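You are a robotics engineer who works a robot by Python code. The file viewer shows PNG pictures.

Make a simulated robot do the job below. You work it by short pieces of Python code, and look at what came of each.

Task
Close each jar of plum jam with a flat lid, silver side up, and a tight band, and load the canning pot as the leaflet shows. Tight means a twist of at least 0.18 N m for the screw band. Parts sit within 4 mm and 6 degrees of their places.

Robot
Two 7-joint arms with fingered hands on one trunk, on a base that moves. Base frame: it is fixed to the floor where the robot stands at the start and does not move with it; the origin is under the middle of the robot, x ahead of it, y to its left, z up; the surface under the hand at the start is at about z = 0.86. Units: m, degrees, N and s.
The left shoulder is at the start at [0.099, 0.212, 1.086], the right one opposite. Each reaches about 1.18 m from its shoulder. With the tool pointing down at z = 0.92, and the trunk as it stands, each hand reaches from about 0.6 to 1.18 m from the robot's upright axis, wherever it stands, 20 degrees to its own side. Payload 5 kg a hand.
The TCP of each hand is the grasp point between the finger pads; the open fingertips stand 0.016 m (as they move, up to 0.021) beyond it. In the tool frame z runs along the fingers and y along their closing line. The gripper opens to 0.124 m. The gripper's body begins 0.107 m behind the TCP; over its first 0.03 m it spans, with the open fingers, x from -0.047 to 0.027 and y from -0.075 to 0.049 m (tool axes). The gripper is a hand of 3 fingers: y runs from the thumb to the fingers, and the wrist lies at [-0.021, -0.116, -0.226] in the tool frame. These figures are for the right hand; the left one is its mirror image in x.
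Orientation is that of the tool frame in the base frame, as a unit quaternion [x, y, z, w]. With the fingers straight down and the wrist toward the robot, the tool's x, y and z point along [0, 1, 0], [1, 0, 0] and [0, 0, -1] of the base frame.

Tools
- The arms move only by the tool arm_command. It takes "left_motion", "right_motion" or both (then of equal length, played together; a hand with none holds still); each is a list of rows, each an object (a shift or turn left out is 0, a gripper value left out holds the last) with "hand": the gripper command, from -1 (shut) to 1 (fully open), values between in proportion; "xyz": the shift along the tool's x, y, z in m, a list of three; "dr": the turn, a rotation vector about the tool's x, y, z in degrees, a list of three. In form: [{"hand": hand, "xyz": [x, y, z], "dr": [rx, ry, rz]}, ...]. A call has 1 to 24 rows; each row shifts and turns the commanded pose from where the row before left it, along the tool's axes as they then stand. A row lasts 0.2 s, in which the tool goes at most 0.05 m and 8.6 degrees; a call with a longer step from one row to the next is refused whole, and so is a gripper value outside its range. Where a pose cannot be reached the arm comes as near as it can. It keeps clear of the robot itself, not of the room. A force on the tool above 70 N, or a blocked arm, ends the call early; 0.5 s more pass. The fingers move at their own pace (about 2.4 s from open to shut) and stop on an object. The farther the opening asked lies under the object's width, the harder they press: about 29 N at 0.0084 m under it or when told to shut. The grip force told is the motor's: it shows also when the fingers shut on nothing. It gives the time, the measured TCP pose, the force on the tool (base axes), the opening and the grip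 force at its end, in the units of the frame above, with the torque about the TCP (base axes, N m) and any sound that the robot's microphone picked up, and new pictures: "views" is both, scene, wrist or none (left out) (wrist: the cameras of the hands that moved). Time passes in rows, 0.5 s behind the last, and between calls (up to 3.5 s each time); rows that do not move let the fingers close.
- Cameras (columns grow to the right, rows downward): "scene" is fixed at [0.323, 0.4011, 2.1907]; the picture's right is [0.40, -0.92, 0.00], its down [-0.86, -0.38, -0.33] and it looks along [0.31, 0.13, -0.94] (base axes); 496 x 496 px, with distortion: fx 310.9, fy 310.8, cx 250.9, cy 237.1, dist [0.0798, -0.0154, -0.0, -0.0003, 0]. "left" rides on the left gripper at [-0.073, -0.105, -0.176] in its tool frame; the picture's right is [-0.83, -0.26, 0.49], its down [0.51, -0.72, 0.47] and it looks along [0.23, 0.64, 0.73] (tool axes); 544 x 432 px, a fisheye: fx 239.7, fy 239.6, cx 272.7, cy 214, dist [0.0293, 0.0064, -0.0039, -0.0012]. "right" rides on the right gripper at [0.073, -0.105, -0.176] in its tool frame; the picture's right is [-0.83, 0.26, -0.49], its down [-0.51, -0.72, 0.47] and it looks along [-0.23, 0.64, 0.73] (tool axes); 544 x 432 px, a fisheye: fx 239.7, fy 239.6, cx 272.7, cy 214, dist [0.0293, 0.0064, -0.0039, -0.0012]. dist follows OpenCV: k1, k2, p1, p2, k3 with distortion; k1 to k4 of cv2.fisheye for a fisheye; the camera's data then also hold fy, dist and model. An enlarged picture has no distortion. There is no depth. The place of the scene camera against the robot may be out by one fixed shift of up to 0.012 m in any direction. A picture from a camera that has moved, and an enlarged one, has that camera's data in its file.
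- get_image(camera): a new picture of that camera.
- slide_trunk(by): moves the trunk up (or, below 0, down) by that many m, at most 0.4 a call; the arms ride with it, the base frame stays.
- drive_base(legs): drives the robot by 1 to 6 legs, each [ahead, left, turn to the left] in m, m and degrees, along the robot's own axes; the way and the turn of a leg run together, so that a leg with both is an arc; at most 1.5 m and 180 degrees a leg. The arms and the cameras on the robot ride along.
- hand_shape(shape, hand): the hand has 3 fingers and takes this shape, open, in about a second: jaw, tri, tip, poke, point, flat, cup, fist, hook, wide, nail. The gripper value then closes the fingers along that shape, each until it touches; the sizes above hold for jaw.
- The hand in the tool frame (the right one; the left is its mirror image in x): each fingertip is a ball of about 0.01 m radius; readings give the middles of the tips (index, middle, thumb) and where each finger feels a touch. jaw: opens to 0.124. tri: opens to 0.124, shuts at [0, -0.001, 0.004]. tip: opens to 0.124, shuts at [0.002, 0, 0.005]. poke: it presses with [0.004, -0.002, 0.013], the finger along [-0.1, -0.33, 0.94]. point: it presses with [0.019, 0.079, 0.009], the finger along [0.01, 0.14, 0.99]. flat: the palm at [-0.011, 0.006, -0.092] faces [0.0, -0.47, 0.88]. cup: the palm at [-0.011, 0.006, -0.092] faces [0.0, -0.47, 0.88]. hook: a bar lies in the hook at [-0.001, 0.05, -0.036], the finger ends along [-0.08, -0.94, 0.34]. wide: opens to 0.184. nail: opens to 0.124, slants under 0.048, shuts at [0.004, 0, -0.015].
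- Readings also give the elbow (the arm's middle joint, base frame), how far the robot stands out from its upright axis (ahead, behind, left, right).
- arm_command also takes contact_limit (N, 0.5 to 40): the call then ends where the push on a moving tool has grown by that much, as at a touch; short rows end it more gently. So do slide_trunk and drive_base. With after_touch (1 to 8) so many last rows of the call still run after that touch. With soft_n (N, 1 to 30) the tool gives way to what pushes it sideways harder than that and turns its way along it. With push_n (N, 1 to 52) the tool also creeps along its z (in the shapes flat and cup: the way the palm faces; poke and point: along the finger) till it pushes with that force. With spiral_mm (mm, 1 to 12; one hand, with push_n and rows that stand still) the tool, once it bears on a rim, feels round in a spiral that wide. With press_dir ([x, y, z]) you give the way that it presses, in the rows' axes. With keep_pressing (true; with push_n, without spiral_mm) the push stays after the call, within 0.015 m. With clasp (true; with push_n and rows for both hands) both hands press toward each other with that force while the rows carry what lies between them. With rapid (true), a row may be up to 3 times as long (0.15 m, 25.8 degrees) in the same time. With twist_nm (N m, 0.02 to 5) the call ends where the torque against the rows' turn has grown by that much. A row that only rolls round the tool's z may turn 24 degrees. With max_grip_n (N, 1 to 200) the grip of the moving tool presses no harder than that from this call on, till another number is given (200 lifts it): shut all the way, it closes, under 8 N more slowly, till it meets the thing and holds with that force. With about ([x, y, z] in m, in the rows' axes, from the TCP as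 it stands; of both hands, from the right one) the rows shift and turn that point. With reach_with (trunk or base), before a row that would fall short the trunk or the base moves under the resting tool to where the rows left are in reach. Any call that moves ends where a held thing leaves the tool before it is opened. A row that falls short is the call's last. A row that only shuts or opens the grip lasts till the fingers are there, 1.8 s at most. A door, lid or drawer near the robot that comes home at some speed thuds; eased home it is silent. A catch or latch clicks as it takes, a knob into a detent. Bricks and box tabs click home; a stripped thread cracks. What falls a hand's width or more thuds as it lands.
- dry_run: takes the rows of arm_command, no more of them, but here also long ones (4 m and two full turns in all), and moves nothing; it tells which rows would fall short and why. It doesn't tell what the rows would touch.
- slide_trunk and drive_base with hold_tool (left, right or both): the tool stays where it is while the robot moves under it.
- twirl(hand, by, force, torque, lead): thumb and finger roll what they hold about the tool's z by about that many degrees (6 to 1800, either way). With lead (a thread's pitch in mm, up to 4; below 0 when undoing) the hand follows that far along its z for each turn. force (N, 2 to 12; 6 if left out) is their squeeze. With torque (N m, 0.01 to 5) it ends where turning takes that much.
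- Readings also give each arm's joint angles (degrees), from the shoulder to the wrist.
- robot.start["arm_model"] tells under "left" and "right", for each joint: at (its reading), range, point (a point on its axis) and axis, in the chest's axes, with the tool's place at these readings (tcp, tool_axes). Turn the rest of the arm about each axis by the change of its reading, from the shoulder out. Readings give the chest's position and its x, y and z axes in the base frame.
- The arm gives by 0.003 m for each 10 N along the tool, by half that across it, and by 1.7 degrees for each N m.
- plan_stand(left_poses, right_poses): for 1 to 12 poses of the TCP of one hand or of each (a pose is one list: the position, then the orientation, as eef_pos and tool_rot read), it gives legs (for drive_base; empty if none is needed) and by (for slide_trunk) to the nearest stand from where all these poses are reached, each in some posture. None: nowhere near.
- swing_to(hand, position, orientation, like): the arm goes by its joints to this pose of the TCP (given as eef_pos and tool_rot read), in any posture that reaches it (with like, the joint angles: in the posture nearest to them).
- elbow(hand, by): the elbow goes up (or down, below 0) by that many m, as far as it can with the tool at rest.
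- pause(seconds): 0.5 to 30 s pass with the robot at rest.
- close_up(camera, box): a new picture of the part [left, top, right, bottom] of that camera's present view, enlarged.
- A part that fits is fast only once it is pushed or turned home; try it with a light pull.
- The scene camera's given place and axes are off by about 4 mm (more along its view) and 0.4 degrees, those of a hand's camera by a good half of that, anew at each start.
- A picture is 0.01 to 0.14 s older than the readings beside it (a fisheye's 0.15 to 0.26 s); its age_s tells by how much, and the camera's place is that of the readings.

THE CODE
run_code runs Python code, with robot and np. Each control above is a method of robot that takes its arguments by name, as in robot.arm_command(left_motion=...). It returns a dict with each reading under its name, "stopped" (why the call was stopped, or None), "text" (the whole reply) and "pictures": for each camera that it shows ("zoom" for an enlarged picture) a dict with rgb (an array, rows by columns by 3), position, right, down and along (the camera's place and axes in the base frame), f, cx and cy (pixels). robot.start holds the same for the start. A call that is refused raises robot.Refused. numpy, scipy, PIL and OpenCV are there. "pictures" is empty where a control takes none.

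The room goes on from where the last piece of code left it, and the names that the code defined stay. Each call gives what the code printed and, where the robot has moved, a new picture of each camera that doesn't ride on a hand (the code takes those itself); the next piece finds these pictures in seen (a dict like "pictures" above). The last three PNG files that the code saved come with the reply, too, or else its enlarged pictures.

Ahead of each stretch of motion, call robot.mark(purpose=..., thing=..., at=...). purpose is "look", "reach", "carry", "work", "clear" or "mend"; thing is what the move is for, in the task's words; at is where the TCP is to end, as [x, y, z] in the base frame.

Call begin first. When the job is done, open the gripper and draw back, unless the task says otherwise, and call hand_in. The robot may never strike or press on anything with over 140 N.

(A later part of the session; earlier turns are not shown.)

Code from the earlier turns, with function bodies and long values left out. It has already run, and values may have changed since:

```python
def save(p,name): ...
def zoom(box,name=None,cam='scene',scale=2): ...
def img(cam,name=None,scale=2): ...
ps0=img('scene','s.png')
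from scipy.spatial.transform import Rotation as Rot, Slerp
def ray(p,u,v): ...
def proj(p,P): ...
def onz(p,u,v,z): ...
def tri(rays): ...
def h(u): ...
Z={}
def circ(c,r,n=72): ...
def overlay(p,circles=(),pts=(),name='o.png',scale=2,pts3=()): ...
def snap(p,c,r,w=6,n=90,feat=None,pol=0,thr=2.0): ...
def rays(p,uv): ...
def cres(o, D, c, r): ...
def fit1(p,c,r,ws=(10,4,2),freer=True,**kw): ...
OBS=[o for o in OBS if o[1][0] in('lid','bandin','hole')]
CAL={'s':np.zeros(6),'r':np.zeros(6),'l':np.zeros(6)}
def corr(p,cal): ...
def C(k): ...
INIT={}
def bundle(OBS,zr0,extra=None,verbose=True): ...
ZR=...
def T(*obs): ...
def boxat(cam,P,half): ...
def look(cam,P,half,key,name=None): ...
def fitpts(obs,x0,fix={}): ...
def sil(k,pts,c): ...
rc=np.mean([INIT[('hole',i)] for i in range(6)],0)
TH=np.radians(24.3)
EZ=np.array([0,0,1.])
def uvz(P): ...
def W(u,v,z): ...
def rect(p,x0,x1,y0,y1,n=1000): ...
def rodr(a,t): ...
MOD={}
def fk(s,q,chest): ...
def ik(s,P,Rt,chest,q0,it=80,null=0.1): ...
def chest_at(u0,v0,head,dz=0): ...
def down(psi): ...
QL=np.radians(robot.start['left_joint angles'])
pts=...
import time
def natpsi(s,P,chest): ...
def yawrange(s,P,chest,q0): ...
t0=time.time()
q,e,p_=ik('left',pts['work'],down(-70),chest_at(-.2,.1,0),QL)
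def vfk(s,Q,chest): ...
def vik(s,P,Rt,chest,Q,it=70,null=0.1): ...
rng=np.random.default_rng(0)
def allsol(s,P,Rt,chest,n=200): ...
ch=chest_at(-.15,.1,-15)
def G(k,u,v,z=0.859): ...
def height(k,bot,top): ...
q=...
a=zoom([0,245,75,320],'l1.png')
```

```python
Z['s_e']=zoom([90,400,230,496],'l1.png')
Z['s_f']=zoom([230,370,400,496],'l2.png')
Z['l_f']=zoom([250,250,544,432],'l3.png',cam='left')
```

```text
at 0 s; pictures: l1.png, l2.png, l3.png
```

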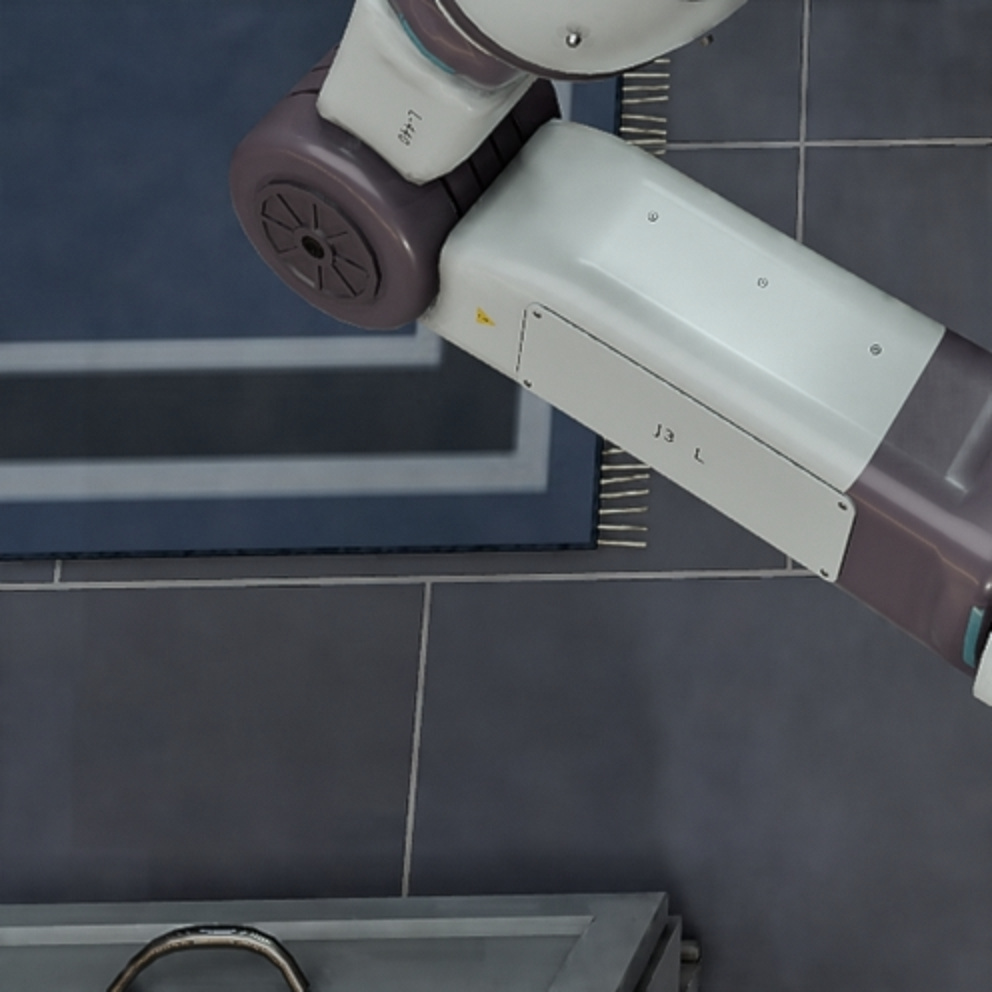

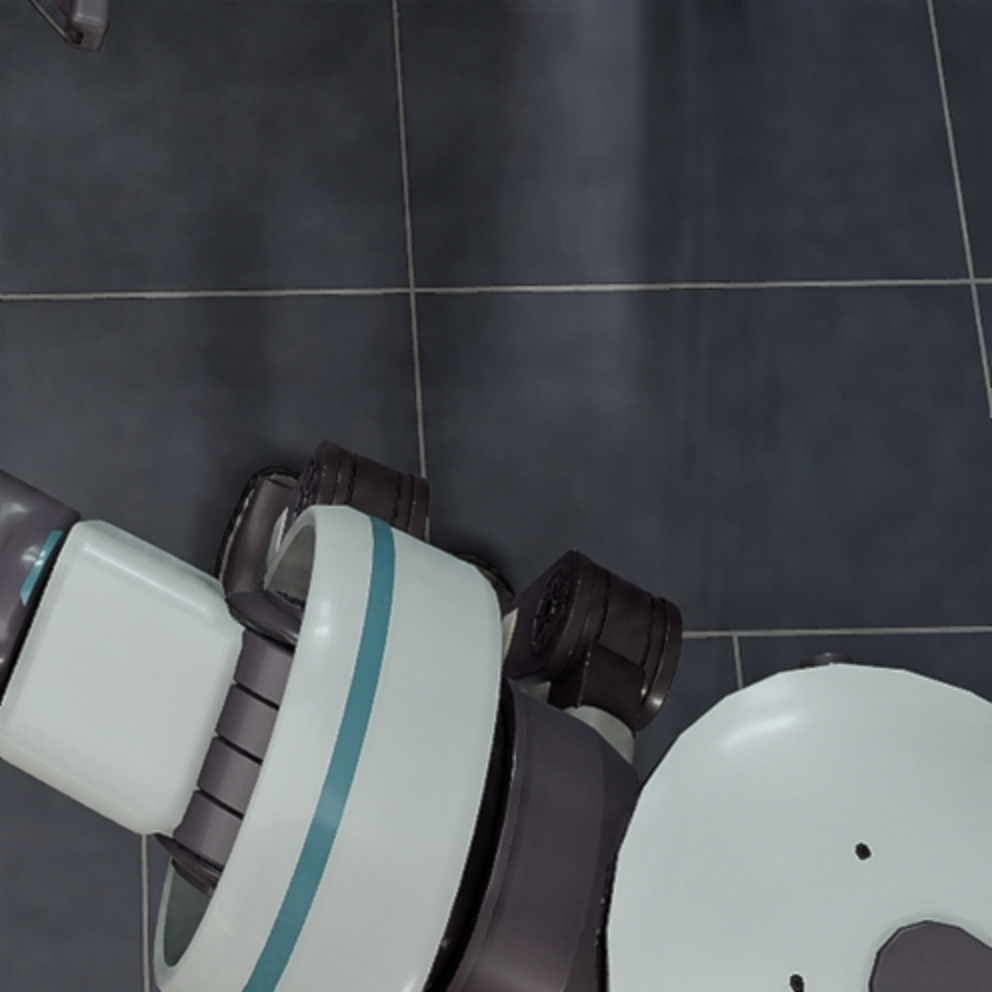

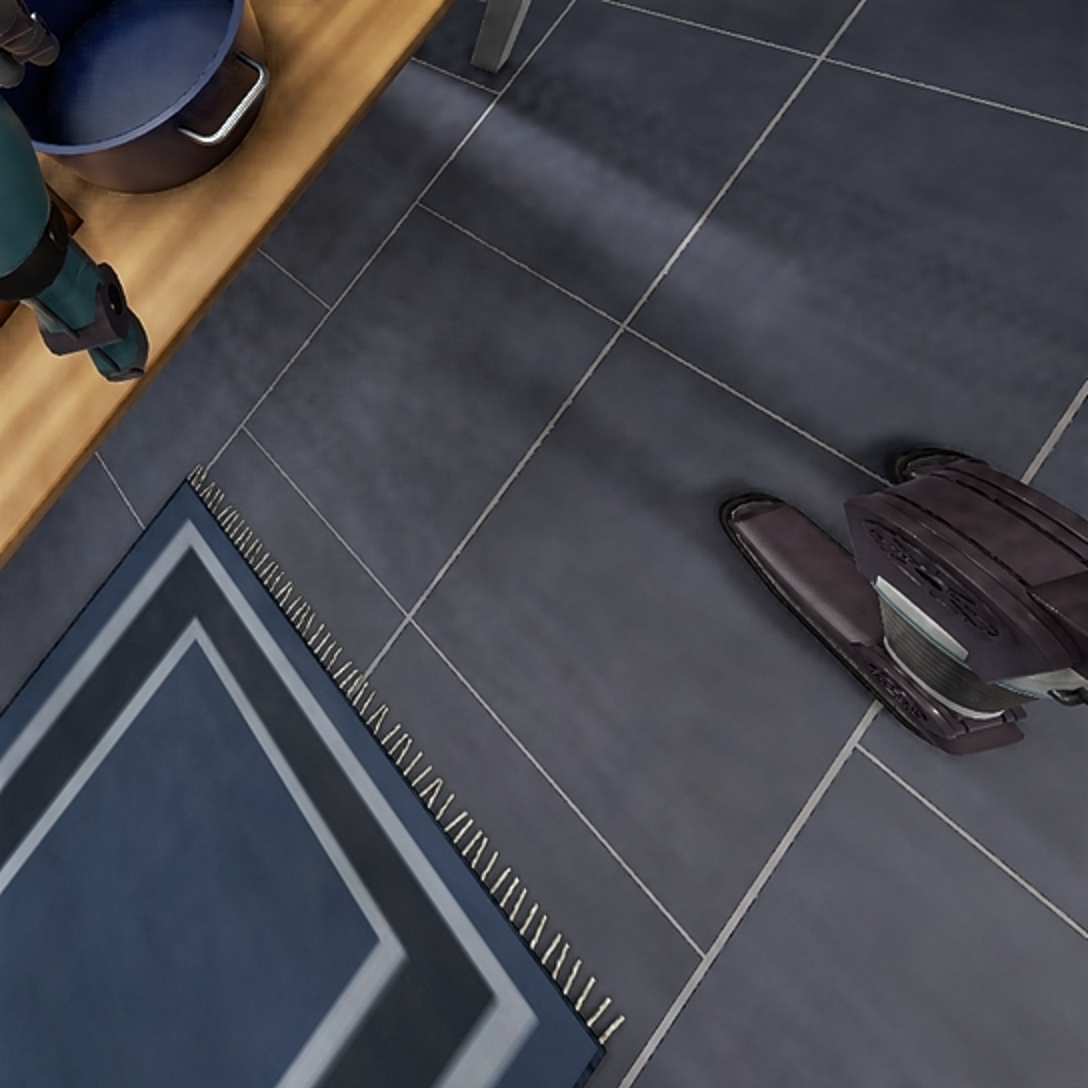

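```python
ST={}
def upd(r):
    for k,v in r.items():
        if k not in('pictures','text'): ST[k]=v
    return r
upd(robot.start)
def pose(s): return np.array(ST[s+'_eef_pos']),Rot.from_quat(ST[s+'_tool_rot']).as_matrix()
def chest(): return np.array(ST['chest position']),np.array(ST['chest axes']).T
def mark(purpose,thing,at): robot.mark(purpose=purpose,thing=thing,at=[float(x) for x in at])
mark('reach','rack',[rc[0],rc[1],0.97])
r=upd(robot.slide_trunk(by=0.15)); print(r['text'])
```

```text
clock: 2.4
left_eef_pos: [0.4918, 0.5133, 1.2647]
left_tool_rot: [0.707, 0.707, -0.002, 0.0]
left_wrist_force: [-0.7, 0.2, -0.6]
left_wrist_torque: [-0.03, 0.01, 0.01]
left_gripper_width: 0.1236
left_gripper_force: 0.1
left_shape: jaw
left_fingertips: [[-0.0088, 0.0707, 0.0038], [0.0168, 0.0709, 0.0053], [-0.0001, -0.0722, 0.0017]]
left_joint angles: [38.1, 78.6, 37.1, 121.6, 86.5, -103.8, 25.1]
left_elbow: [0.1145, 0.684, 1.1645]
right_eef_pos: [0.6781, 0.0164, 1.3589]
right_tool_rot: [0.708, 0.706, -0.002, -0.002]
right_wrist_force: [-0.1, -0.1, -0.6]
right_wrist_torque: [-0.02, 0.04, 0.0]
right_gripper_width: 0.1237
right_gripper_force: 0.1
right_shape: jaw
right_fingertips: [[0.009, 0.0712, 0.0038], [-0.016, 0.0724, 0.0045], [-0.0005, -0.0719, 0.0024]]
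right_joint angles: [128.3, 22.5, -57.3, 101.6, 68.7, -114.8, 67.4]
right_elbow: [0.5165, -0.3658, 1.3355]
trunk travel left (down, up): [-0.425, 0.138]
robot x, y, heading: [0.0004, 0.0018, 0.1]
stands out: [0.773, 0.261, 0.769, 0.455]
chest position: [0.0548, 0.0009, 1.242]
chest axes: [[0.885, -0.0001, -0.4657], [0.0, 1.0, -0.0002], [0.4657, 0.0002, 0.885]]
at 2 s; pictures: scene
```

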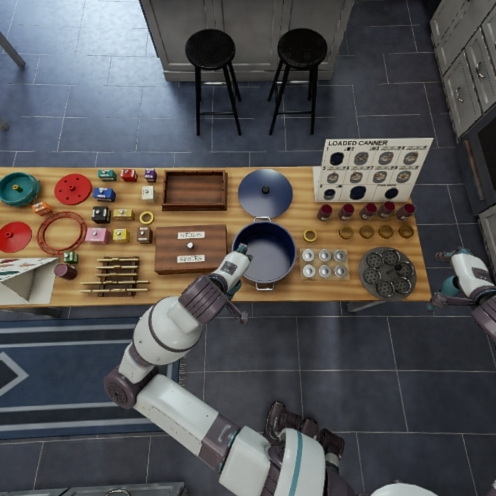

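```python
CH1=chest()
def chest_at(u0,v0,head,dz=0):
    Rz=Rot.from_euler('z',TH+np.radians(head)).as_matrix()
    return (W(u0,v0,dz)+Rz@CH1[0],Rz@CH1[1])
def scan(s,P,ch,psis,seeds):
    Rs=np.array([down(a) for a in psis]); N=len(psis); M=len(seeds)
    Q,e,p=vik(s,P,np.repeat(Rs,M,0),ch,np.tile(np.radians(seeds),(N,1)),it=80)
    ok=((e<0.002)&(Q[:,1]<np.radians(90))&(Q[:,5]<0)&(p[:,3,2]>1.08)).reshape(N,M).any(1)
    a=[psis[i] for i in range(N) if ok[i]]
    runs=[];
    for x in a:
        if runs and x-runs[-1][1]<=15: runs[-1][1]=x
        else: runs.append([x,x])
    return runs
SEED=np.array([[125,37,-77,110,61,-90,q7] for q7 in (-140,-70,0,70,140)]+[[100,40,-45,90,85,-80,q7] for q7 in (-120,0,120)])
psis=list(range(-210,166,15))
pts={'work':W(-.33,.70,.945),'jar4':W(-.466,1.024,.93),'band4':W(-.472,.942,.87),'lid3':W(-.03,.763,.88),'cupR':W(.10,.82,.96),'cupF':W(.205,.883,.96),'cupL':W(.24,.82,.96),'cupN':W(.135,.76,.96),'cover':W(.15,1.14,.9)}
for st in [(-.2,.1,-24.3),(-.2,.15,-24.3),(-.15,.12,-15),(-.25,.12,-10)]:
    print(st,{k:scan('left',P,chest_at(*st),psis,SEED) for k,P in pts.items()})
pts2={'work':W(-.33,.70,.945),'jar5':W(.982,.768,.93),'band5':W(.693,1.02,.87),'cupN':W(.135,.76,.96),'lid3':W(-.03,.763,.88),'cover':W(.15,1.14,.9)}
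for st in [(.15,.15,-24.3),(.15,.15,-15),(.1,.15,-10)]:
    print(st,{k:scan('left',P,chest_at(*st),psis,SEED) for k,P in pts2.items()})
```

```text
(-0.2, 0.1, -24.3) {'work': [[-210, 60], [90, 165]], 'jar4': [[-120, 75]], 'band4': [[-165, 120]], 'lid3': [[-210, -105], [0, 90], [120, 165]], 'cupR': [[-210, -120], [60, 105], [150, 165]], 'cupF': [[-195, -105], [75, 135], [165, 165]], 'cupL': [[-195, -135], [165, 165]], 'cupN': [[-210, -135], [150, 165]], 'cover': [[-60, 105]]}
(-0.2, 0.15, -24.3) {'work': [[-210, 45], [90, 165]], 'jar4': [[-150, 105]], 'band4': [[-210, 105], [135, 165]], 'lid3': [[-210, -120], [0, 75], [120, 165]], 'cupR': [[-210, -135], [75, 105], [135, 165]], 'cupF': [[-195, -135], [90, 120], [165, 165]], 'cupL': [[-135, -135]], 'cupN': [[-135, -135]], 'cover': [[-90, 135]]}
(-0.15, 0.12, -15) {'work': [[-210, 165]], 'jar4': [[-105, 60]], 'band4': [[-135, 75]], 'lid3': [[-210, 75], [120, 165]], 'cupR': [[-210, 105], [135, 165]], 'cupF': [[-195, -30], [0, 120], [165, 165]], 'cupL': [[-210, -90], [45, 120], [150, 165]], 'cupN': [[-210, -90], [15, 105], [135, 165]], 'cover': [[-75, 105]]}
(-0.25, 0.12, -10) {'work': [[-210, 165]], 'jar4': [[-105, 75]], 'band4': [[-150, 105]], 'lid3': [[-210, 90], [135, 165]], 'cupR': [[-210, 120], [150, 165]], 'cupF': [[-180, 135]], 'cupL': [[-195, -75], [45, 135], [165, 165]], 'cupN': [[-210, -90], [45, 120], [150, 165]], 'cover': [[-45, 90]]}
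(0.15, 0.15, -24.3) {'work': [[-210, 75], [105, 165]], 'jar5': [[15, 15]], 'band5': [[-210, -180], [-105, -45], [60, 165]], 'cupN': [[-210, 60], [105, 165]], 'lid3': [[-210, 60], [90, 165]], 'cover': [[-120, 120]]}
(0.15, 0.15, -15) {'work': [[-195, 45], [165, 165]], 'jar5': [[-210, -180], [-90, -75], [150, 165]], 'band5': [[-210, -195], [-90, 165]], 'cupN': [[-210, 75], [105, 165]], 'lid3': [[-210, 60], [105, 165]], 'cover': [[-105, 90]]}
(0.1, 0.15, -10) {'work': [[-195, 60], [165, 165]], 'jar5': [[-210, -180], [-45, -45], [120, 165]], 'band5': [[-210, -210], [-75, 150]], 'cupN': [[-210, 75], [105, 165]], 'lid3': [[-210, 60], [90, 165]], 'cover': [[-90, 90]]}
at 2 s; pictures: none, as the robot has not moved
```

```python
def vike(s,P,Rt,chest,Q,ez,it=50,clip=False):
    m=MOD[s]; Q=np.array(Q,float); lo,hi=m['rng'].T
    for k in range(it+1):
        p,R,pts,axs=vfk(s,Q,chest); e=np.c_[P-p,0.3*Rot.from_matrix(Rt@R.transpose(0,2,1)).as_rotvec(),ez-pts[:,3,2]]
        n=np.linalg.norm(e,axis=1)
        if k==it: break
        Je=np.cross(axs,pts[:,3:4]-pts)[:,:,2:3]; Je[:,3:]=0
        J=np.concatenate([np.cross(axs,p[:,None]-pts),0.3*axs,Je],2).transpose(0,2,1)
        e=e*np.minimum(1,0.08/np.maximum(n,1e-9))[:,None]
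        Q=Q+np.einsum('nji,nj->ni',J,np.linalg.solve(J@J.transpose(0,2,1)+1e-4*np.eye(7),e[...,None])[...,0])
    return Q,n,pts
def sweep(s,P,ch,ez,psi0=-30,rng_=(-210,165),seed=[110,45,-60,110,80,-85,60]):
    q=vike(s,P,down(psi0)[None],ch,np.radians([seed]),ez,it=80)[0]; out={}
    for sg in (-1,1):
        qq=q.copy(); a=psi0
        while rng_[0]<=a<=rng_[1]:
            qq,e,p=vike(s,P,down(a)[None],ch,qq,ez,it=14); out[a]=(np.degrees(qq[0]),e[0],p[0]); a+=15*sg
    return dict(sorted(out.items()))
def okrange(sw,s='left'):
    lo,hi=np.degrees(MOD[s]['rng']).T; runs=[]
    for a,(q,e,p) in sw.items():
        if e<.003 and np.all(q>lo) and np.all(q<hi):
            if runs and a-runs[-1][1]<=15: runs[-1][1]=a
            else: runs.append([a,a])
    return runs
for st in [(-.22,.13,-10),(-.2,.1,-24.3)]:
    for ez in (1.12,1.22):
        print(st,ez,{k:okrange(sweep('left',P,chest_at(*st),ez)) for k,P in pts.items()})
for k in ('work','cupF'):
    print(k)
    for a,(q,e,p) in sweep('left',pts[k],chest_at(-.22,.13,-10),1.16).items():
        if a%30==0: print(a,np.round(q),round(e,4),uvz(p[3]).round(2))
```

```text
(-0.22, 0.13, -10) 1.12 {'work': [[-195, 0]], 'jar4': [[-105, 60]], 'band4': [[-150, 60]], 'lid3': [[-180, 45]], 'cupR': [[-135, 60]], 'cupF': [[-120, 75]], 'cupL': [[-120, 75]], 'cupN': [[-150, 60]], 'cover': [[-60, 105]]}
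(-0.22, 0.13, -10) 1.22 {'work': [[-210, 30]], 'jar4': [[-105, 75]], 'band4': [[-135, 90]], 'lid3': [[-210, 90]], 'cupR': [[-180, 75]], 'cupF': [[-150, 90]], 'cupL': [[-60, 30]], 'cupN': [[-60, 15]], 'cover': [[-45, 90]]}
(-0.2, 0.1, -24.3) 1.12 {'work': [[-195, 0]], 'jar4': [[-105, 60]], 'band4': [[-150, 60]], 'lid3': [[-180, 45]], 'cupR': [[-135, 60]], 'cupF': [[-120, 75]], 'cupL': [[-120, 75]], 'cupN': [[-150, 60]], 'cover': [[-60, 105]]}
(-0.2, 0.1, -24.3) 1.22 {'work': [[-210, 30]], 'jar4': [[-120, 75]], 'band4': [[-150, 105]], 'lid3': [[-210, 90]], 'cupR': [[-105, 75]], 'cupF': [[-90, 60]], 'cupL': [[-120, 90]], 'cupN': [[-135, 75]], 'cover': [[-60, 105]]}
work
-210 [ 108.   20.  -85.   95.  113. -112. -119.] 0.0 [0.03 0.71 1.16]
-180 [108.  26. -85.  96. 118. -98. -97.] 0.0 [0.08 0.7  1.16]
-150 [107.  33. -84. 102. 117. -81. -74.] 0.0 [0.13 0.69 1.16]
-120 [106.  40. -84. 111. 107. -65. -46.] 0.0 [0.19 0.66 1.16]
-90 [106.  45. -84. 120.  85. -55.  -7.] 0.0 [0.22 0.64 1.16]
-60 [106.  45. -85. 128.  59. -61.  38.] 0.0 [0.22 0.64 1.16]
-30 [107.  40. -88. 132.  45. -81.  74.] 0.0 [0.19 0.66 1.16]
0 [ 108.   32.  -89.  130.   45. -103.  104.] 0.0 [0.12 0.69 1.16]
30 [ 108.   24.  -89.  124.   55. -119.  132.] 0.0 [0.06 0.71 1.16]
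60 [ 109.   19.  -89.  115.   71. -128.  162.] 0.0 [0.01 0.71 1.16]
90 [ 109.   16.  -88.  106.   88. -129.  191.] 0.0 [-0.    0.71  1.16]
120 [ 109.   17.  -87.   99.  103. -123.  218.] 0.0 [0.   0.71 1.16]
150 [ 108.   20.  -85.   95.  113. -112.  241.] 0.0 [0.03 0.71 1.16]
cupF
-210 [ 100.   58.  -69.   80.   79. -131. -181.] 0.0 [0.31 0.57 1.16]
-180 [ 100.   58.  -67.   71.   95. -128. -153.] 0.0 [0.31 0.58 1.16]
-150 [  99.   60.  -65.   68.  107. -119. -126.] 0.0 [0.33 0.56 1.16]
-120 [  94.   66.  -61.   71.  115. -104. -101.] 0.0 [0.36 0.52 1.16]
-90 [ 85.  73. -53.  80. 116. -85. -76.] 0.0 [0.39 0.47 1.16]
-60 [ 66.  78. -35.  91. 107. -67. -47.] 0.0 [0.42 0.41 1.16]
-30 [ 44.  81. -15. 102.  86. -57.  -7.] 0.0 [0.43 0.38 1.16]
0 [ 43.  81. -14. 110.  61. -63.  37.] 0.0 [0.43 0.38 1.16]
30 [ 65.  79. -38. 113.  47. -81.  71.] 0.0 [0.42 0.41 1.16]
60 [  85.   74.  -57.  110.   45. -101.   99.] 0.0 [0.39 0.46 1.16]
90 [  94.   67.  -66.  102.   52. -118.  124.] 0.0 [0.36 0.51 1.16]
120 [  98.   62.  -69.   91.   64. -128.  151.] 0.0 [0.33 0.55 1.16]
150 [ 100.   58.  -69.   80.   79. -131.  179.] 0.0 [0.31 0.57 1.16]
at 2 s; pictures: none, as the robot has not moved
```

```python
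CNT=[0]
def shot(cam,P,rad,name=None):
    """enlarged picture round P that spans +-rad metres"""
    CNT[0]+=1; key=f'{cam[0]}_{CNT[0]}'
    if cam=='scene': p=corr(ps0,CAL['s'])
    else: p=corr(robot.get_image(camera=cam)['pictures'][cam],CAL[cam[0]])
    P=np.array(P,float); d=P-p['position']; n=np.linalg.norm(d); a=np.cross(d,EZ+[1e-3,0,0]); a/=np.linalg.norm(a); b=np.cross(d/n,a)
    t=np.linspace(0,6.28,16)[:,None]; q=proj(p,P+rad*(np.cos(t)*a+np.sin(t)*b)); H,Wd=p['rgb'].shape[:2]
    box=[max(0,int(q[:,0].min())),max(0,int(q[:,1].min())),min(Wd,int(q[:,0].max())+1),min(H,int(q[:,1].max())+1)]
    if box[2]-box[0]<8 or box[3]-box[1]<8: print('out of view',cam,P); return None
    Z[key]=zoom(box,name,cam=cam); return key
def obs(key,n,ws=(6,3,2),minfrac=0.5,npts=90):
    if key is None: return
    z,r=ZR[n[0]]; c0=np.array([*INIT[n],z])
    try: c,r,e,rms=fit1(C(key),c0,r,ws=ws,freer=False,n=npts)
    except Exception as ex: print(key,n,'no fit'); return
    good=len(e)>=minfrac*npts and np.linalg.norm(c-c0)<0.004
    print(key,n,np.round((c-c0)[:2]*1000,1),len(e),round(rms,2),'' if good else 'SKIP')
    if good: OBS.append((key,n,e))
for cam in ('left','right'):
    k=shot(cam,[.765,.24,.877],0.12)
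    for i in range(6): obs(k,('lid',i))
    k=shot(cam,[.6786,.4931,.993],0.15); obs(k,('potout',0),npts=180,minfrac=.4)
k=shot('right',[*rc,.866],0.12)
for i in range(6): obs(k,('hole',i),ws=(3,2),npts=24)
cal,zr,xy=bundle(OBS,ZR)
```

```text
l_1 ('lid', 0) [-1.4  1.9] 85 0.4 
l_1 ('lid', 1) [-1.8  2.4] 86 0.34 
l_1 ('lid', 2) [-2.2  2.7] 89 0.41 
l_1 ('lid', 3) [-0.8  2.3] 90 0.33 
l_1 ('lid', 4) [-1.3  2.6] 87 0.35 
l_1 ('lid', 5) [-1.7  3. ] 86 0.32 
l_2 ('potout', 0) [0.4 0.8] 93 0.51 
r_3 ('lid', 0) [-0.3 -1.1] 90 0.27 
r_3 ('lid', 1) [-0.3 -0.8] 90 0.28 
r_3 ('lid', 2) [-0.4 -0.6] 90 0.31 
r_3 ('lid', 3) [-0.  -0.9] 90 0.25 
r_3 ('lid', 4) [-0.1 -0.7] 90 0.26 
r_3 ('lid', 5) [-0.2 -0.5] 90 0.28 
r_4 ('potout', 0) [ 0.2 -1.3] 141 0.28 
r_5 ('hole', 0) [-0.7  0.2] 24 0.18 
r_5 ('hole', 1) [-1.   0.6] 24 0.06 
r_5 ('hole', 2) [-0.8  0.9] 24 0.08 
r_5 ('hole', 3) [-0.4  0.9] 24 0.08 
r_5 ('hole', 4) [-0.2  0.6] 24 0.2 
r_5 ('hole', 5) [-0.3  0.2] 24 0.21 
s [ 4.2748 -5.352  23.1586] [-0.7045  0.2396 -0.125 ] sd [2.0675 2.101  1.8896]
r [-3.2114  0.6313  0.5555] [-0.0408 -0.023  -0.0162] sd [1.3117 1.3195 1.2815]
l [ 0.4175 -2.5468 -2.5164] [-0.132   0.6223 -0.2538] sd [1.2861 1.3024 1.3075]
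bandin [0.8798 0.0211] [0.0013 0.0001]
hole [0.8762 0.0038] [0.0013 0.    ]
lid [0.8859 0.0266] [0.0013 0.    ]
potout [0.9991 0.1271] [0.0014 0.0002]
('bandin', 1) [0.931  0.1983] [0.0015 0.0016]
('bandin', 2) [0.9693 0.1171] [0.0015 0.0017]
('bandin', 3) [1.0023 0.0412] [0.0016 0.0017]
('bandin', 4) [ 1.0379 -0.0371] [0.0017 0.0018]
('hole', 0) [0.8539 0.0506] [0.0015 0.0015]
('hole', 1) [ 0.8943 -0.0061] [0.0016 0.0016]
('hole', 2) [ 0.8656 -0.0694] [0.0016 0.0016]
('hole', 3) [ 0.7968 -0.0764] [0.0016 0.0015]
('hole', 4) [ 0.7563 -0.0197] [0.0015 0.0015]
('hole', 5) [0.7849 0.0436] [0.0015 0.0015]
('lid', 0) [0.7623 0.3137] [0.0014 0.0014]
('lid', 1) [0.7901 0.2491] [0.0014 0.0014]
('lid', 2) [0.8137 0.1907] [0.0014 0.0015]
('lid', 3) [0.6992 0.2874] [0.0013 0.0014]
('lid', 4) [0.7249 0.2258] [0.0014 0.0014]
('lid', 5) [0.7526 0.1659] [0.0014 0.0014]
('potout', 0) [0.6726 0.4876] [0.0014 0.0013]
cost 146.31104779317644
at 2 s; pictures: 065_zoom.png, 067_zoom.png, 069_zoom.png
```

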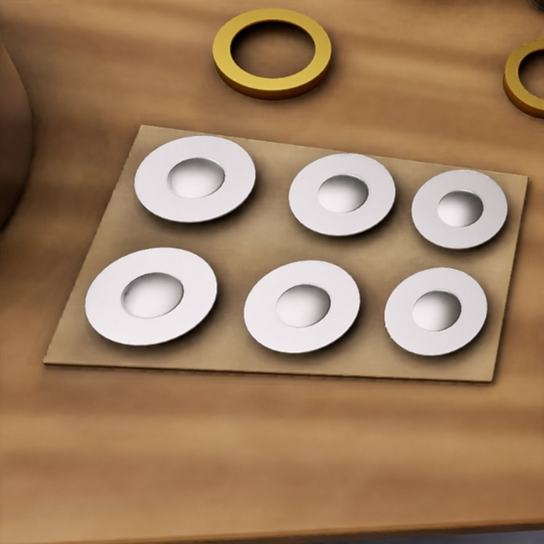

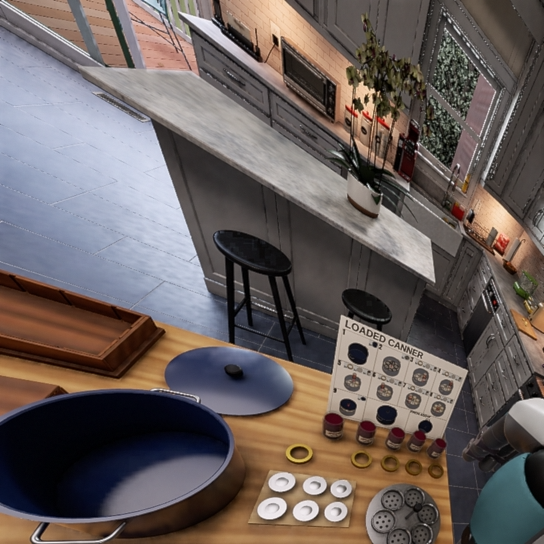

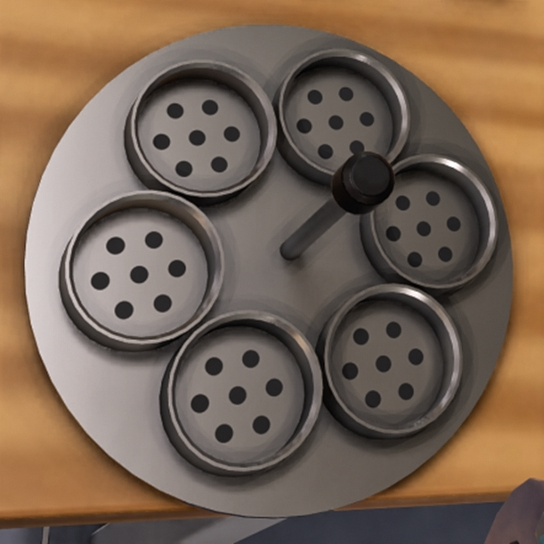

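```python
from scipy.sparse import lil_matrix
POSEC={}
def pid(k): return (k[0],)+tuple(np.round(Z[k]['position'],4))+tuple(np.round(Z[k]['along'],4))
def C(k): return corr(Z[k],CAL[k[0]]+POSEC.get(pid(k),0))
PRI={}  # priors: kind -> (z,sd)
PTS=[]  # point observations (key,name,uv); names -> PT3
PT3={}
def bundle(apply=True,verbose=True,sp=.0006,sr=0.12):
    names=sorted(set(o[1] for o in OBS),key=str); kinds=sorted(set(n[0] for n in names)); pn=sorted(set(o[1] for o in PTS),key=str)
    poses=sorted(set(pid(o[0]) for o in OBS+PTS if o[0][0]!='s'))
    x0=[];ix={}
    def add(k,v): ix[k]=slice(len(x0),len(x0)+len(v)); x0.extend(v)
    for c in 'srl': add(c,CAL[c])
    for p in poses: add(p,POSEC.get(p,np.zeros(6)))
    for k in kinds: add(('zr',k),ZR[k])
    for n in names: add(('xy',n),INIT[n])
    for n in pn: add(('pt',n),PT3[n])
    x0=np.array(x0); npri=18+6*len(poses)
    sig=np.r_[[.006,.006,.009],[np.radians(.35)]*3,([.0018]*3+[np.radians(.2)]*3)*2,([sp]*3+[np.radians(sr)]*3)*len(poses)]
    E=[e[np.linspace(0,len(e)-1,min(len(e),24)).astype(int)] for _,_,e in OBS]
    def blk(x,j):
        if j<len(OBS): k,n,_=OBS[j]
        else: k,n,uv=PTS[j-len(OBS)]
        p=corr(Z[k],x[ix[k[0]]]+(x[ix[pid(k)]] if k[0]!='s' else 0))
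        if j>=len(OBS): return (proj(p,x[ix[('pt',n)]])[0]-uv)/0.8
        z,r=x[ix[('zr',n[0])]]; e=E[j]; res=cres(p['position'],rays(p,e),[*x[ix[('xy',n)]],z],r)*p['f']
        s=max(0.3,0.00015*p['f']/np.linalg.norm(p['position']-[*INIT[n],z]))
        return np.sign(res)*np.sqrt(np.log1p((res/(2.5*s))**2))*2.5*np.sqrt(4/len(e))
    def cols(j):
        k,n,_=(OBS+PTS)[j]; L=[ix[k[0]]]+([ix[pid(k)]] if k[0]!='s' else [])+([ix[('zr',n[0])],ix[('xy',n)]] if j<len(OBS) else [ix[('pt',n)]])
        return np.concatenate([np.arange(s.start,s.stop) for s in L])
    x=x0.copy(); N=len(x)
    for it in range(6):
        A=np.zeros((N,N)); b=np.zeros(N); A[np.arange(npri),np.arange(npri)]=1/sig**2; b[:npri]=-x[:npri]/sig**2; cost=np.sum((x[:npri]/sig)**2)
        for k,(z,sd) in PRI.items():
            if ('zr',k) in ix: i=ix[('zr',k)].start; A[i,i]+=1/sd**2; b[i]+=(z-x[i])/sd**2
        for j in range(len(OBS)+len(PTS)):
            r0=blk(x,j); cs=cols(j); J=np.zeros((len(r0),len(cs))); cost+=r0@r0
            for a,cidx in enumerate(cs):
                if 6<=a<12 and (OBS+PTS)[j][0][0]!='s': J[:,a]=J[:,a-6]; continue
                x2=x.copy(); x2[cidx]+=1e-6; J[:,a]=(blk(x2,j)-r0)/1e-6
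            A[np.ix_(cs,cs)]+=J.T@J; b[cs]-=J.T@r0
        dx=np.linalg.solve(A,b); x+=dx
        if np.abs(dx).max()<2e-5: break
    sd=np.sqrt(np.diag(np.linalg.inv(A)))
    if verbose:
        for c in 'srl': print(c,(x[ix[c]][:3]*1000).round(1),np.degrees(x[ix[c]][3:]).round(2),'sd',(sd[ix[c]][:3]*1000).round(1))
        for k in kinds: print(k,x[ix[('zr',k)]],sd[ix[('zr',k)]])
        if verbose>1:
            for n in names: print(n,x[ix[('xy',n)]],((x[ix[('xy',n)]]-INIT[n])*1000).round(1),(sd[ix[('xy',n)]]*1000).round(1))
            for n in pn: print(n,x[ix[('pt',n)]],(sd[ix[('pt',n)]]*1000).round(1))
            for p in poses: print(p[:4],(x[ix[p]][:3]*1000).round(1),np.degrees(x[ix[p]][3:]).round(2))
        print('cost',round(cost,1),'blocks',len(OBS)+len(PTS),'it',it)
    if apply:
        for c in 'srl': CAL[c]=x[ix[c]].copy()
        for p in poses: POSEC[p]=x[ix[p]].copy()
        for k in kinds: ZR[k]=x[ix[('zr',k)]].copy()
        for n in names: INIT[n]=x[ix[('xy',n)]].copy()
        for n in pn: PT3[n]=x[ix[('pt',n)]].copy()
bundle(verbose=2)
```

```text
s [ 4.1 -2.2 12. ] [-0.31  0.14 -0.08] sd [2.4 2.5 3.3]
r [-2.1 -0.2  1.3] [0.12 0.1  0.11] sd [1.5 1.4 1.4]
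l [ 0.2 -1.1 -2.4] [-0.01  0.16 -0.05] sd [1.4 1.5 1.4]
bandin [0.8739 0.0213] [0.0027 0.0001]
hole [0.8694 0.0039] [0.0026 0.    ]
lid [0.8804 0.027 ] [0.0025 0.0001]
potout [0.9961 0.1289] [0.0021 0.0005]
('bandin', 1) [0.9402 0.1988] [-3.9  0.9] [2.4 1.8]
('bandin', 2) [0.9788 0.1166] [-4.4  1.6] [2.5 2. ]
('bandin', 3) [1.0122 0.0396] [-4.7  2.2] [2.7 2.1]
('bandin', 4) [ 1.0482 -0.0398] [-5.1  2.9] [2.8 2.4]
('hole', 0) [0.8619 0.0493] [-3.3  2.2] [2.2 1.9]
('hole', 1) [ 0.9028 -0.0083] [-3.8  2.7] [2.3 2.1]
('hole', 2) [ 0.8735 -0.0724] [-3.5  3.3] [2.3 2.2]
('hole', 3) [ 0.8036 -0.0792] [-2.9  3.4] [2.1 2.2]
('hole', 4) [ 0.7626 -0.0218] [-2.5  2.9] [2. 2.]
('hole', 5) [0.7918 0.0424] [-2.7  2.3] [2.  1.9]
('lid', 0) [0.769  0.3158] [-2.4 -0.1] [1.9 1.6]
('lid', 1) [0.7971 0.2503] [-2.6  0.4] [1.9 1.6]
('lid', 2) [0.8208 0.1912] [-2.9  0.9] [2.  1.7]
('lid', 3) [0.7049 0.2892] [-1.8  0.3] [1.7 1.5]
('lid', 4) [0.7308 0.2268] [-2.1  0.7] [1.8 1.6]
('lid', 5) [0.7588 0.1662] [-2.3  1.2] [1.9 1.6]
('potout', 0) [0.6772 0.4916] [-1.4 -1.5] [1.7 1.7]
('l', np.float64(0.3855), np.float64(0.4393), np.float64(1.2922)) [-0.5 -0.1 -0.1] [0.01 0.03 0.01]
('l', np.float64(0.3872), np.float64(0.4406), np.float64(1.4397)) [ 0.5 -0.  -0.2] [-0.02  0.02 -0.03]
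('r', np.float64(0.5713), np.float64(0.0883), np.float64(1.388)) [-0.4  0.2  1. ] [0.02 0.01 0.02]
('r', np.float64(0.5732), np.float64(0.089), np.float64(1.5358)) [ 0.2 -0.2 -0.8] [0.02 0.03 0.02]
cost 531.8 blocks 68 it 5
at 2 s; pictures: none, as the robot has not moved
```

```python
def leg_to(u0,v0,head):
    x,y,hd=ST['robot x, y, heading']; d=W(u0,v0,0)[:2]-[x,y]; turn=np.degrees(TH)+head-hd
    a=np.radians(hd+turn/2); return [float(np.cos(a)*d[0]+np.sin(a)*d[1]),float(-np.sin(a)*d[0]+np.cos(a)*d[1]),float(turn)]
def brief(r):
    keys=['clock','left_eef_pos','left_wrist_force','left_wrist_torque','left_gripper_width','left_gripper_force','left_joint angles']
    print('t',r['clock'],'stopped:',r['stopped'],'|',r['text'].strip().split('\n')[-1])
    for s in ('left','right'):
        P,R=pose(s); y=uvz(R[:,1]); 
        print(' ',s[0],'uvz',uvz(P),'psi %.1f tilt %.2f'%(np.degrees(np.arctan2(y[0],y[1])),np.degrees(np.arccos(-R[2,2]))),'F',ST[s+'_wrist_force'],'T',ST[s+'_wrist_torque'],'w',ST[s+'_gripper_width'],'g',ST[s+'_gripper_force'],'q',np.round(ST[s+'_joint angles']).astype(int),'elb',uvz(ST[s+'_elbow']).round(2))
    extra=[k for k in r if k not in robot.start]
    for k in extra: print('  ',k,':',r[k])
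leg=leg_to(-.21,.125,-10); print(leg)
r=upd(robot.drive_base(legs=[leg])); print(r['text']); brief(r); print(uvz(ST['robot x, y, heading'][:2]))
```

```text
[0.18060014944763358, -0.16569716562255166, 14.200000000000001]
clock: 5.0
left_eef_pos: [0.546, 0.4787, 1.2666]
left_tool_rot: [0.612, 0.791, -0.001, -0.001]
left_wrist_force: [0.2, -0.1, 0.1]
left_wrist_torque: [0.03, 0.0, -0.01]
left_gripper_width: 0.1236
left_gripper_force: 0.0
left_shape: jaw
left_fingertips: [[-0.0088, 0.0707, 0.0038], [0.0168, 0.0709, 0.0053], [-0.0001, -0.0722, 0.0017]]
left_joint angles: [38.1, 78.7, 37.1, 121.5, 86.6, -103.8, 25.2]
left_elbow: [0.1372, 0.5507, 1.1657]
right_eef_pos: [0.851, 0.0434, 1.3601]
right_tool_rot: [0.613, 0.79, -0.001, -0.001]
right_wrist_force: [0.5, -0.6, -0.2]
right_wrist_torque: [0.04, 0.0, 0.01]
right_gripper_width: 0.1237
right_gripper_force: 0.0
right_shape: jaw
right_fingertips: [[0.009, 0.0712, 0.0038], [-0.016, 0.0724, 0.0045], [-0.0005, -0.0719, 0.0024]]
right_joint angles: [128.5, 22.5, -57.2, 101.6, 68.7, -114.8, 67.4]
right_elbow: [0.7918, -0.3652, 1.3382]
trunk travel left (down, up): [-0.427, 0.137]
robot x, y, heading: [0.2009, -0.1392, 14.6]
stands out: [0.773, 0.261, 0.768, 0.456]
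chest position: [0.2534, -0.1279, 1.2423]
chest axes: [[0.8564, 0.2228, -0.4658], [-0.2514, 0.9679, 0.0007], [0.451, 0.1166, 0.8849]]
t 5.0 stopped: None | chest axes: [[0.8564, 0.2228, -0.4658], [-0.2514, 0.9679, 0.0007], [0.451, 0.1166, 0.8849]]
  l uvz [0.2116 0.6946 1.2666] psi -9.8 tilt 0.16 F [0.2, -0.1, 0.1] T [0.03, 0.0, -0.01] w 0.1236 g 0.0 q [  38   79   37  122   87 -104   25] elb [0.45 0.35 1.17]
  r uvz [-0.3106  0.7935  1.3601] psi -9.9 tilt 0.16 F [0.5, -0.6, -0.2] T [0.04, 0.0, 0.01] w 0.1237 g 0.0 q [ 128   22  -57  102   69 -115   67] elb [-0.66  0.57  1.34]
[-0.2095  0.1258]
at 5 s; pictures: scene
```

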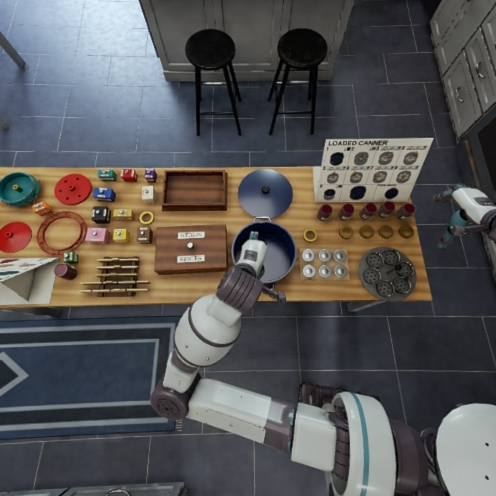

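```python
k=shot('left',[.765,.24,.877],0.12)
for i in range(6): obs(k,('lid',i))
k=shot('left',[.6786,.4931,.993],0.15); obs(k,('potout',0),npts=180,minfrac=.4)
k=shot('right',[.765,.24,.877],0.12)
for i in range(6): obs(k,('lid',i))
k=shot('right',[*rc,.866],0.12)
for i in range(6): obs(k,('hole',i),ws=(4,2,2),npts=24)
bundle(verbose=1)
def dense(P0,R0,wps):
    """wps: (P,R,dict(r=blend,v=max step,w=max turn,hand=value)). gives dense samples"""
    Ps=[P0]+[np.array(w[0],float) for w in wps]; Rs=[Rot.from_matrix(R0)]+[Rot.from_matrix(w[1]) for w in wps]; O=[w[2] if len(w)>2 else {} for w in wps]
    n=len(wps); L=[np.linalg.norm(Ps[i+1]-Ps[i]) for i in range(n)]
    def lin(i,t): return Ps[i]+(Ps[i+1]-Ps[i])*t, Rs[i]*Rot.from_rotvec((Rs[i].inv()*Rs[i+1]).as_rotvec()*t)
    a=[0.]*n; b=[1.]*n
    for i in range(n-1):
        r=O[i].get('r',0)
        if r>0 and L[i]>1e-4 and L[i+1]>1e-4: b[i]=1-min(r/L[i],0.5 if i>0 else .9); a[i+1]=min(r/L[i+1],0.5 if i<n-2 else .9)
    out=[]
    for i in range(n):
        for t in np.linspace(a[i],b[i],40,endpoint=False): out.append((*lin(i,t),i))
        if i<n-1 and b[i]<1:
            for t in np.linspace(0,1,30,endpoint=False):
                p1,r1=lin(i,b[i]+(1-b[i])*t); p2,r2=lin(i+1,a[i+1]*t)
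                out.append((p1+(p2-p1)*t,r1*Rot.from_rotvec((r1.inv()*r2).as_rotvec()*t),i if t<.5 else i+1))
    out.append((Ps[-1],Rs[-1],n-1)); return out,O
def plan(s,wps,start=None,N=None,acc=0.45,hand0=None):
    P0,R0=start or pose(s); D,O=dense(P0,R0,wps); P=np.array([d[0] for d in D]); R=Rot.concatenate([d[1] for d in D]); seg=np.array([d[2] for d in D])
    dp=np.linalg.norm(np.diff(P,axis=0),axis=1); da=np.degrees((R[:-1].inv()*R[1:]).magnitude())
    ds=np.maximum(np.maximum(dp/0.049,da/8.4),1e-7)
    vm=np.array([O[i].get('v',0.049)/0.049 for i in seg[:-1]]); wm=np.array([O[i].get('w',8.4)/8.4 for i in seg[:-1]])
    lim=np.minimum(1,ds/np.maximum(np.maximum(dp/0.049/vm,da/8.4/wm),1e-9)); v=np.r_[0.12,np.minimum(lim[1:],lim[:-1]),0.08]
    for i in range(len(ds)): v[i+1]=min(v[i+1],np.sqrt(v[i]**2+2*acc*ds[i]))
    for i in range(len(ds)-1,-1,-1): v[i]=min(v[i],np.sqrt(v[i+1]**2+2*acc*ds[i]))
    t=np.r_[0,np.cumsum(ds/((v[1:]+v[:-1])/2))]; n=max(int(np.ceil(t[-1])),N or 1); ts=np.linspace(0,t[-1],n+1)
    Pn=np.stack([np.interp(ts,t,P[:,k]) for k in range(3)],1); Rn=Slerp(t,R)(np.clip(ts,0,t[-1])); sg=seg[np.minimum(np.searchsorted(t,ts[:-1],side='right')-1,len(seg)-1)]
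    rows=[]
    for i in range(n):
        row={'xyz':[round(float(x),6) for x in Rn[i].inv().apply(Pn[i+1]-Pn[i])],'dr':[round(float(x),4) for x in np.degrees((Rn[i].inv()*Rn[i+1]).as_rotvec())]}
        hs=[O[j]['hand'] for j in range(sg[i]+1) if 'hand' in O[j]]
        if hs: row['hand']=float(hs[-1])
        rows.append(row)
    return rows
def hv(width): return float(np.clip(width/0.124*2-1,-1,1))
def side(alpha,beta):
    a=TH+np.radians(alpha); b=np.radians(beta); f=np.array([np.cos(a),np.sin(a),0]); z=f*np.cos(b)-EZ*np.sin(b); x=EZ*np.cos(b)+f*np.sin(b); return np.c_[x,np.cross(z,x),z]
RV=side(40,8); WS=W(-.31,.70,0.895)
for a_ in (25,40,55):
    Q,p=allsol('right',WS,side(a_,8),chest()); k=(Q[:,1]<90); Q,p=Q[k],p[k]; _,i=np.unique(np.round(Q/30),axis=0,return_index=True); print(a_); print(np.c_[np.round(Q[i]),np.array([uvz(x) for x in p[i,3]]).reshape(-1,3).round(2)])
SB=WS-RV[:,2]*0.13
rr=plan('right',[(SB+[0,0,.08]-RV[:,2]*.02,RV,{'r':.06,'hand':hv(.088)}),(SB,RV)]); print(len(rr))
d=robot.dry_run(right_motion=rr); print(d['text']); print(d.keys())
```

```text
l_6 ('lid', 0) [ 3.  -0.4] 84 0.42 
l_6 ('lid', 1) [ 2.8 -0.7] 90 0.38 
l_6 ('lid', 2) [ 2.7 -0.9] 90 0.37 
l_6 ('lid', 3) [ 2.8 -0.5] 90 0.29 
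l_6 ('lid', 4) [ 2.7 -0.7] 90 0.41 
l_6 ('lid', 5) [ 2.5 -0.9] 90 0.36 
l_7 ('potout', 0) [ 2.6 -0.7] 178 0.52 
r_8 ('lid', 0) [2.3 0.4] 90 0.16 
r_8 ('lid', 1) [ 2.4 -0. ] 90 0.17 
r_8 ('lid', 2) [ 2.4 -0.4] 90 0.16 
r_8 ('lid', 3) [1.8 0.3] 90 0.15 
r_8 ('lid', 4) [ 1.9 -0. ] 90 0.16 
r_8 ('lid', 5) [ 1.9 -0.4] 90 0.15 
r_9 ('hole', 0) [ 2.1 -0.9] 24 0.15 
r_9 ('hole', 1) [ 2.1 -1.1] 24 0.08 
r_9 ('hole', 2) [ 1.9 -1.2] 24 0.0 
r_9 ('hole', 3) [ 1.6 -1.1] 24 0.16 
r_9 ('hole', 4) [ 1.6 -0.9] 24 0.16 
r_9 ('hole', 5) [ 1.8 -0.8] 24 0.16 
s [ 5.3 -1.7 10.6] [-0.24  0.11 -0.01] sd [2.3 2.3 3. ]
r [-2.   0.5  2. ] [0.13 0.11 0.15] sd [1.5 1.4 1.3]
l [-0.5 -1.8 -2.5] [ 0.06  0.21 -0.11] sd [1.3 1.4 1.3]
bandin [0.8732 0.0214] [0.0025 0.0001]
hole [0.8688 0.0039] [0.0024 0.    ]
lid [0.8797 0.027 ] [0.0023 0.0001]
potout [0.9958 0.1291] [0.002  0.0004]
cost 786.3 blocks 87 it 5
25
[[  13.      9.    -33.    130.    -55.    -46.    134.     -0.47    0.06    0.76]
 [  15.     11.    -35.    130.    -56.    -48.    136.     -0.49    0.07    0.76]
 [   6.     -4.    -24.    130.    -50.    -34.    119.     -0.36    0.03    0.78]
 [  14.     11.    -34.    130.    124.     48.    -44.     -0.49    0.07    0.76]
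 [  16.     13.    -36.    130.    -56.    -51.    138.     -0.51    0.08    0.77]
 [  16.     12.    -36.    130.    124.     50.    -42.     -0.5     0.08    0.77]
 [  38.     31.    -60.    130.    126.     75.    -23.     -0.67    0.21    0.82]
 [  43.     34.    -65.    130.    128.     79.    -20.     -0.69    0.24    0.83]
 [  19.     17.    -39.    130.    -56.    -55.    142.     -0.54    0.1     0.77]
 [  23.     21.    -44.    130.    124.     60.    -34.     -0.58    0.13    0.78]
 [  45.     34.    -68.    130.    128.     80.    -18.     -0.69    0.25    0.84]
 [  93.     32.   -118.    130.    -32.   -109.   -167.     -0.72    0.49    1.04]
 [  97.     30.   -122.    130.    -29.   -111.   -163.     -0.71    0.51    1.06]]
40
[[   4.    -17.     -8.    132.   -161.     30.   -132.     -0.26    0.03    0.8 ]
 [  10.      7.    -21.    132.    -19.    -30.    102.     -0.45    0.04    0.77]
 [  13.     14.    -26.    132.    -28.    -34.    117.     -0.52    0.06    0.77]
 [   7.     -3.    -15.    132.     -3.    -28.     79.     -0.37    0.03    0.78]
 [   6.     -4.    -15.    132.     -2.    -28.     78.     -0.37    0.03    0.78]
 [  15.     17.    -28.    132.    -32.    -36.    123.     -0.54    0.07    0.78]
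 [  39.     41.    -58.    132.    135.     58.    -21.     -0.73    0.21    0.86]
 [  34.     38.    -52.    132.    136.     54.    -25.     -0.71    0.18    0.84]
 [  16.     18.    -29.    132.    -33.    -37.    125.     -0.55    0.07    0.78]
 [  19.     24.    -34.    132.    143.     40.    -46.     -0.6     0.09    0.79]
 [  22.     27.    -37.    132.    140.     43.    -41.     -0.62    0.11    0.8 ]
 [  26.     32.    -43.    132.    138.     47.    -34.     -0.66    0.14    0.81]
 [  50.     44.    -70.    132.    135.     64.    -13.     -0.76    0.26    0.9 ]
 [  59.     46.    -80.    132.    135.     69.     -8.     -0.78    0.29    0.93]
 [  54.     45.    -75.    132.    135.     67.    -10.     -0.77    0.27    0.91]
 [  97.     41.   -122.    132.    -38.    -89.   -165.     -0.78    0.46    1.08]
 [  98.     40.   -123.    132.    -38.    -90.   -164.     -0.77    0.46    1.08]]
55
[[  13.     12.    -15.    130.     21.    -30.     73.     -0.51    0.06    0.77]
 [  14.     13.    -16.    130.     19.    -29.     76.     -0.52    0.06    0.77]
 [  11.      1.     -9.    130.   -147.     35.   -126.     -0.42    0.06    0.76]
 [  12.      7.    -12.    130.     27.    -32.     64.     -0.47    0.06    0.77]
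 [  15.     18.    -19.    130.     12.    -28.     86.     -0.55    0.07    0.78]
 [  14.     16.    -18.    130.     15.    -28.     82.     -0.54    0.07    0.77]
 [  23.     33.    -32.    130.    -15.    -28.    124.     -0.67    0.11    0.82]
 [  16.     20.    -21.    130.      9.    -27.     91.     -0.57    0.07    0.78]
 [  21.     30.    -29.    130.    -11.    -28.    118.     -0.65    0.1     0.81]
 [  40.     47.    -54.    130.    -37.    -38.    159.     -0.77    0.2     0.9 ]
 [  44.     49.    -58.    130.    141.     40.    -17.     -0.79    0.21    0.91]
 [  72.     54.    -91.    130.    135.     53.      3.     -0.83    0.31    1.01]
 [  61.     53.    -79.    130.    136.     48.     -3.     -0.82    0.28    0.97]
 [  50.     51.    -66.    130.    139.     43.    -11.     -0.8     0.24    0.93]
 [  55.     52.    -71.    130.    137.     45.     -8.     -0.81    0.25    0.95]
 [  98.     49.   -120.    130.    -46.    -66.   -163.     -0.82    0.41    1.1 ]
 [ 102.     47.   -126.    130.    134.     69.     21.     -0.81    0.43    1.12]
 [  79.     53.    -98.    130.    134.     56.      7.     -0.83    0.34    1.03]]
14
right hand would fall short: row 7, 8, 9, 10, 11, 12, 13, 14 (row 7: joint 4 at its end (1 is at the shoulder); short by 0.041 m and 8.0 degrees; another posture of the arm reaches the last pose; with reach_with the robot looks for a place from which the rows are in reach)
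right fingertips at the last pose, as now bent (base frame): [[0.776, -0.135, 0.923], [0.775, -0.138, 0.898], [0.645, -0.076, 0.914]]
dict_keys(['stopped', 'text', 'right hand would fall short', 'right fingertips at the last pose, as now bent (base frame)', 'pictures'])
at 5 s; pictures: scene, 075_zoom.png, 077_zoom.png, 079_zoom.png
```

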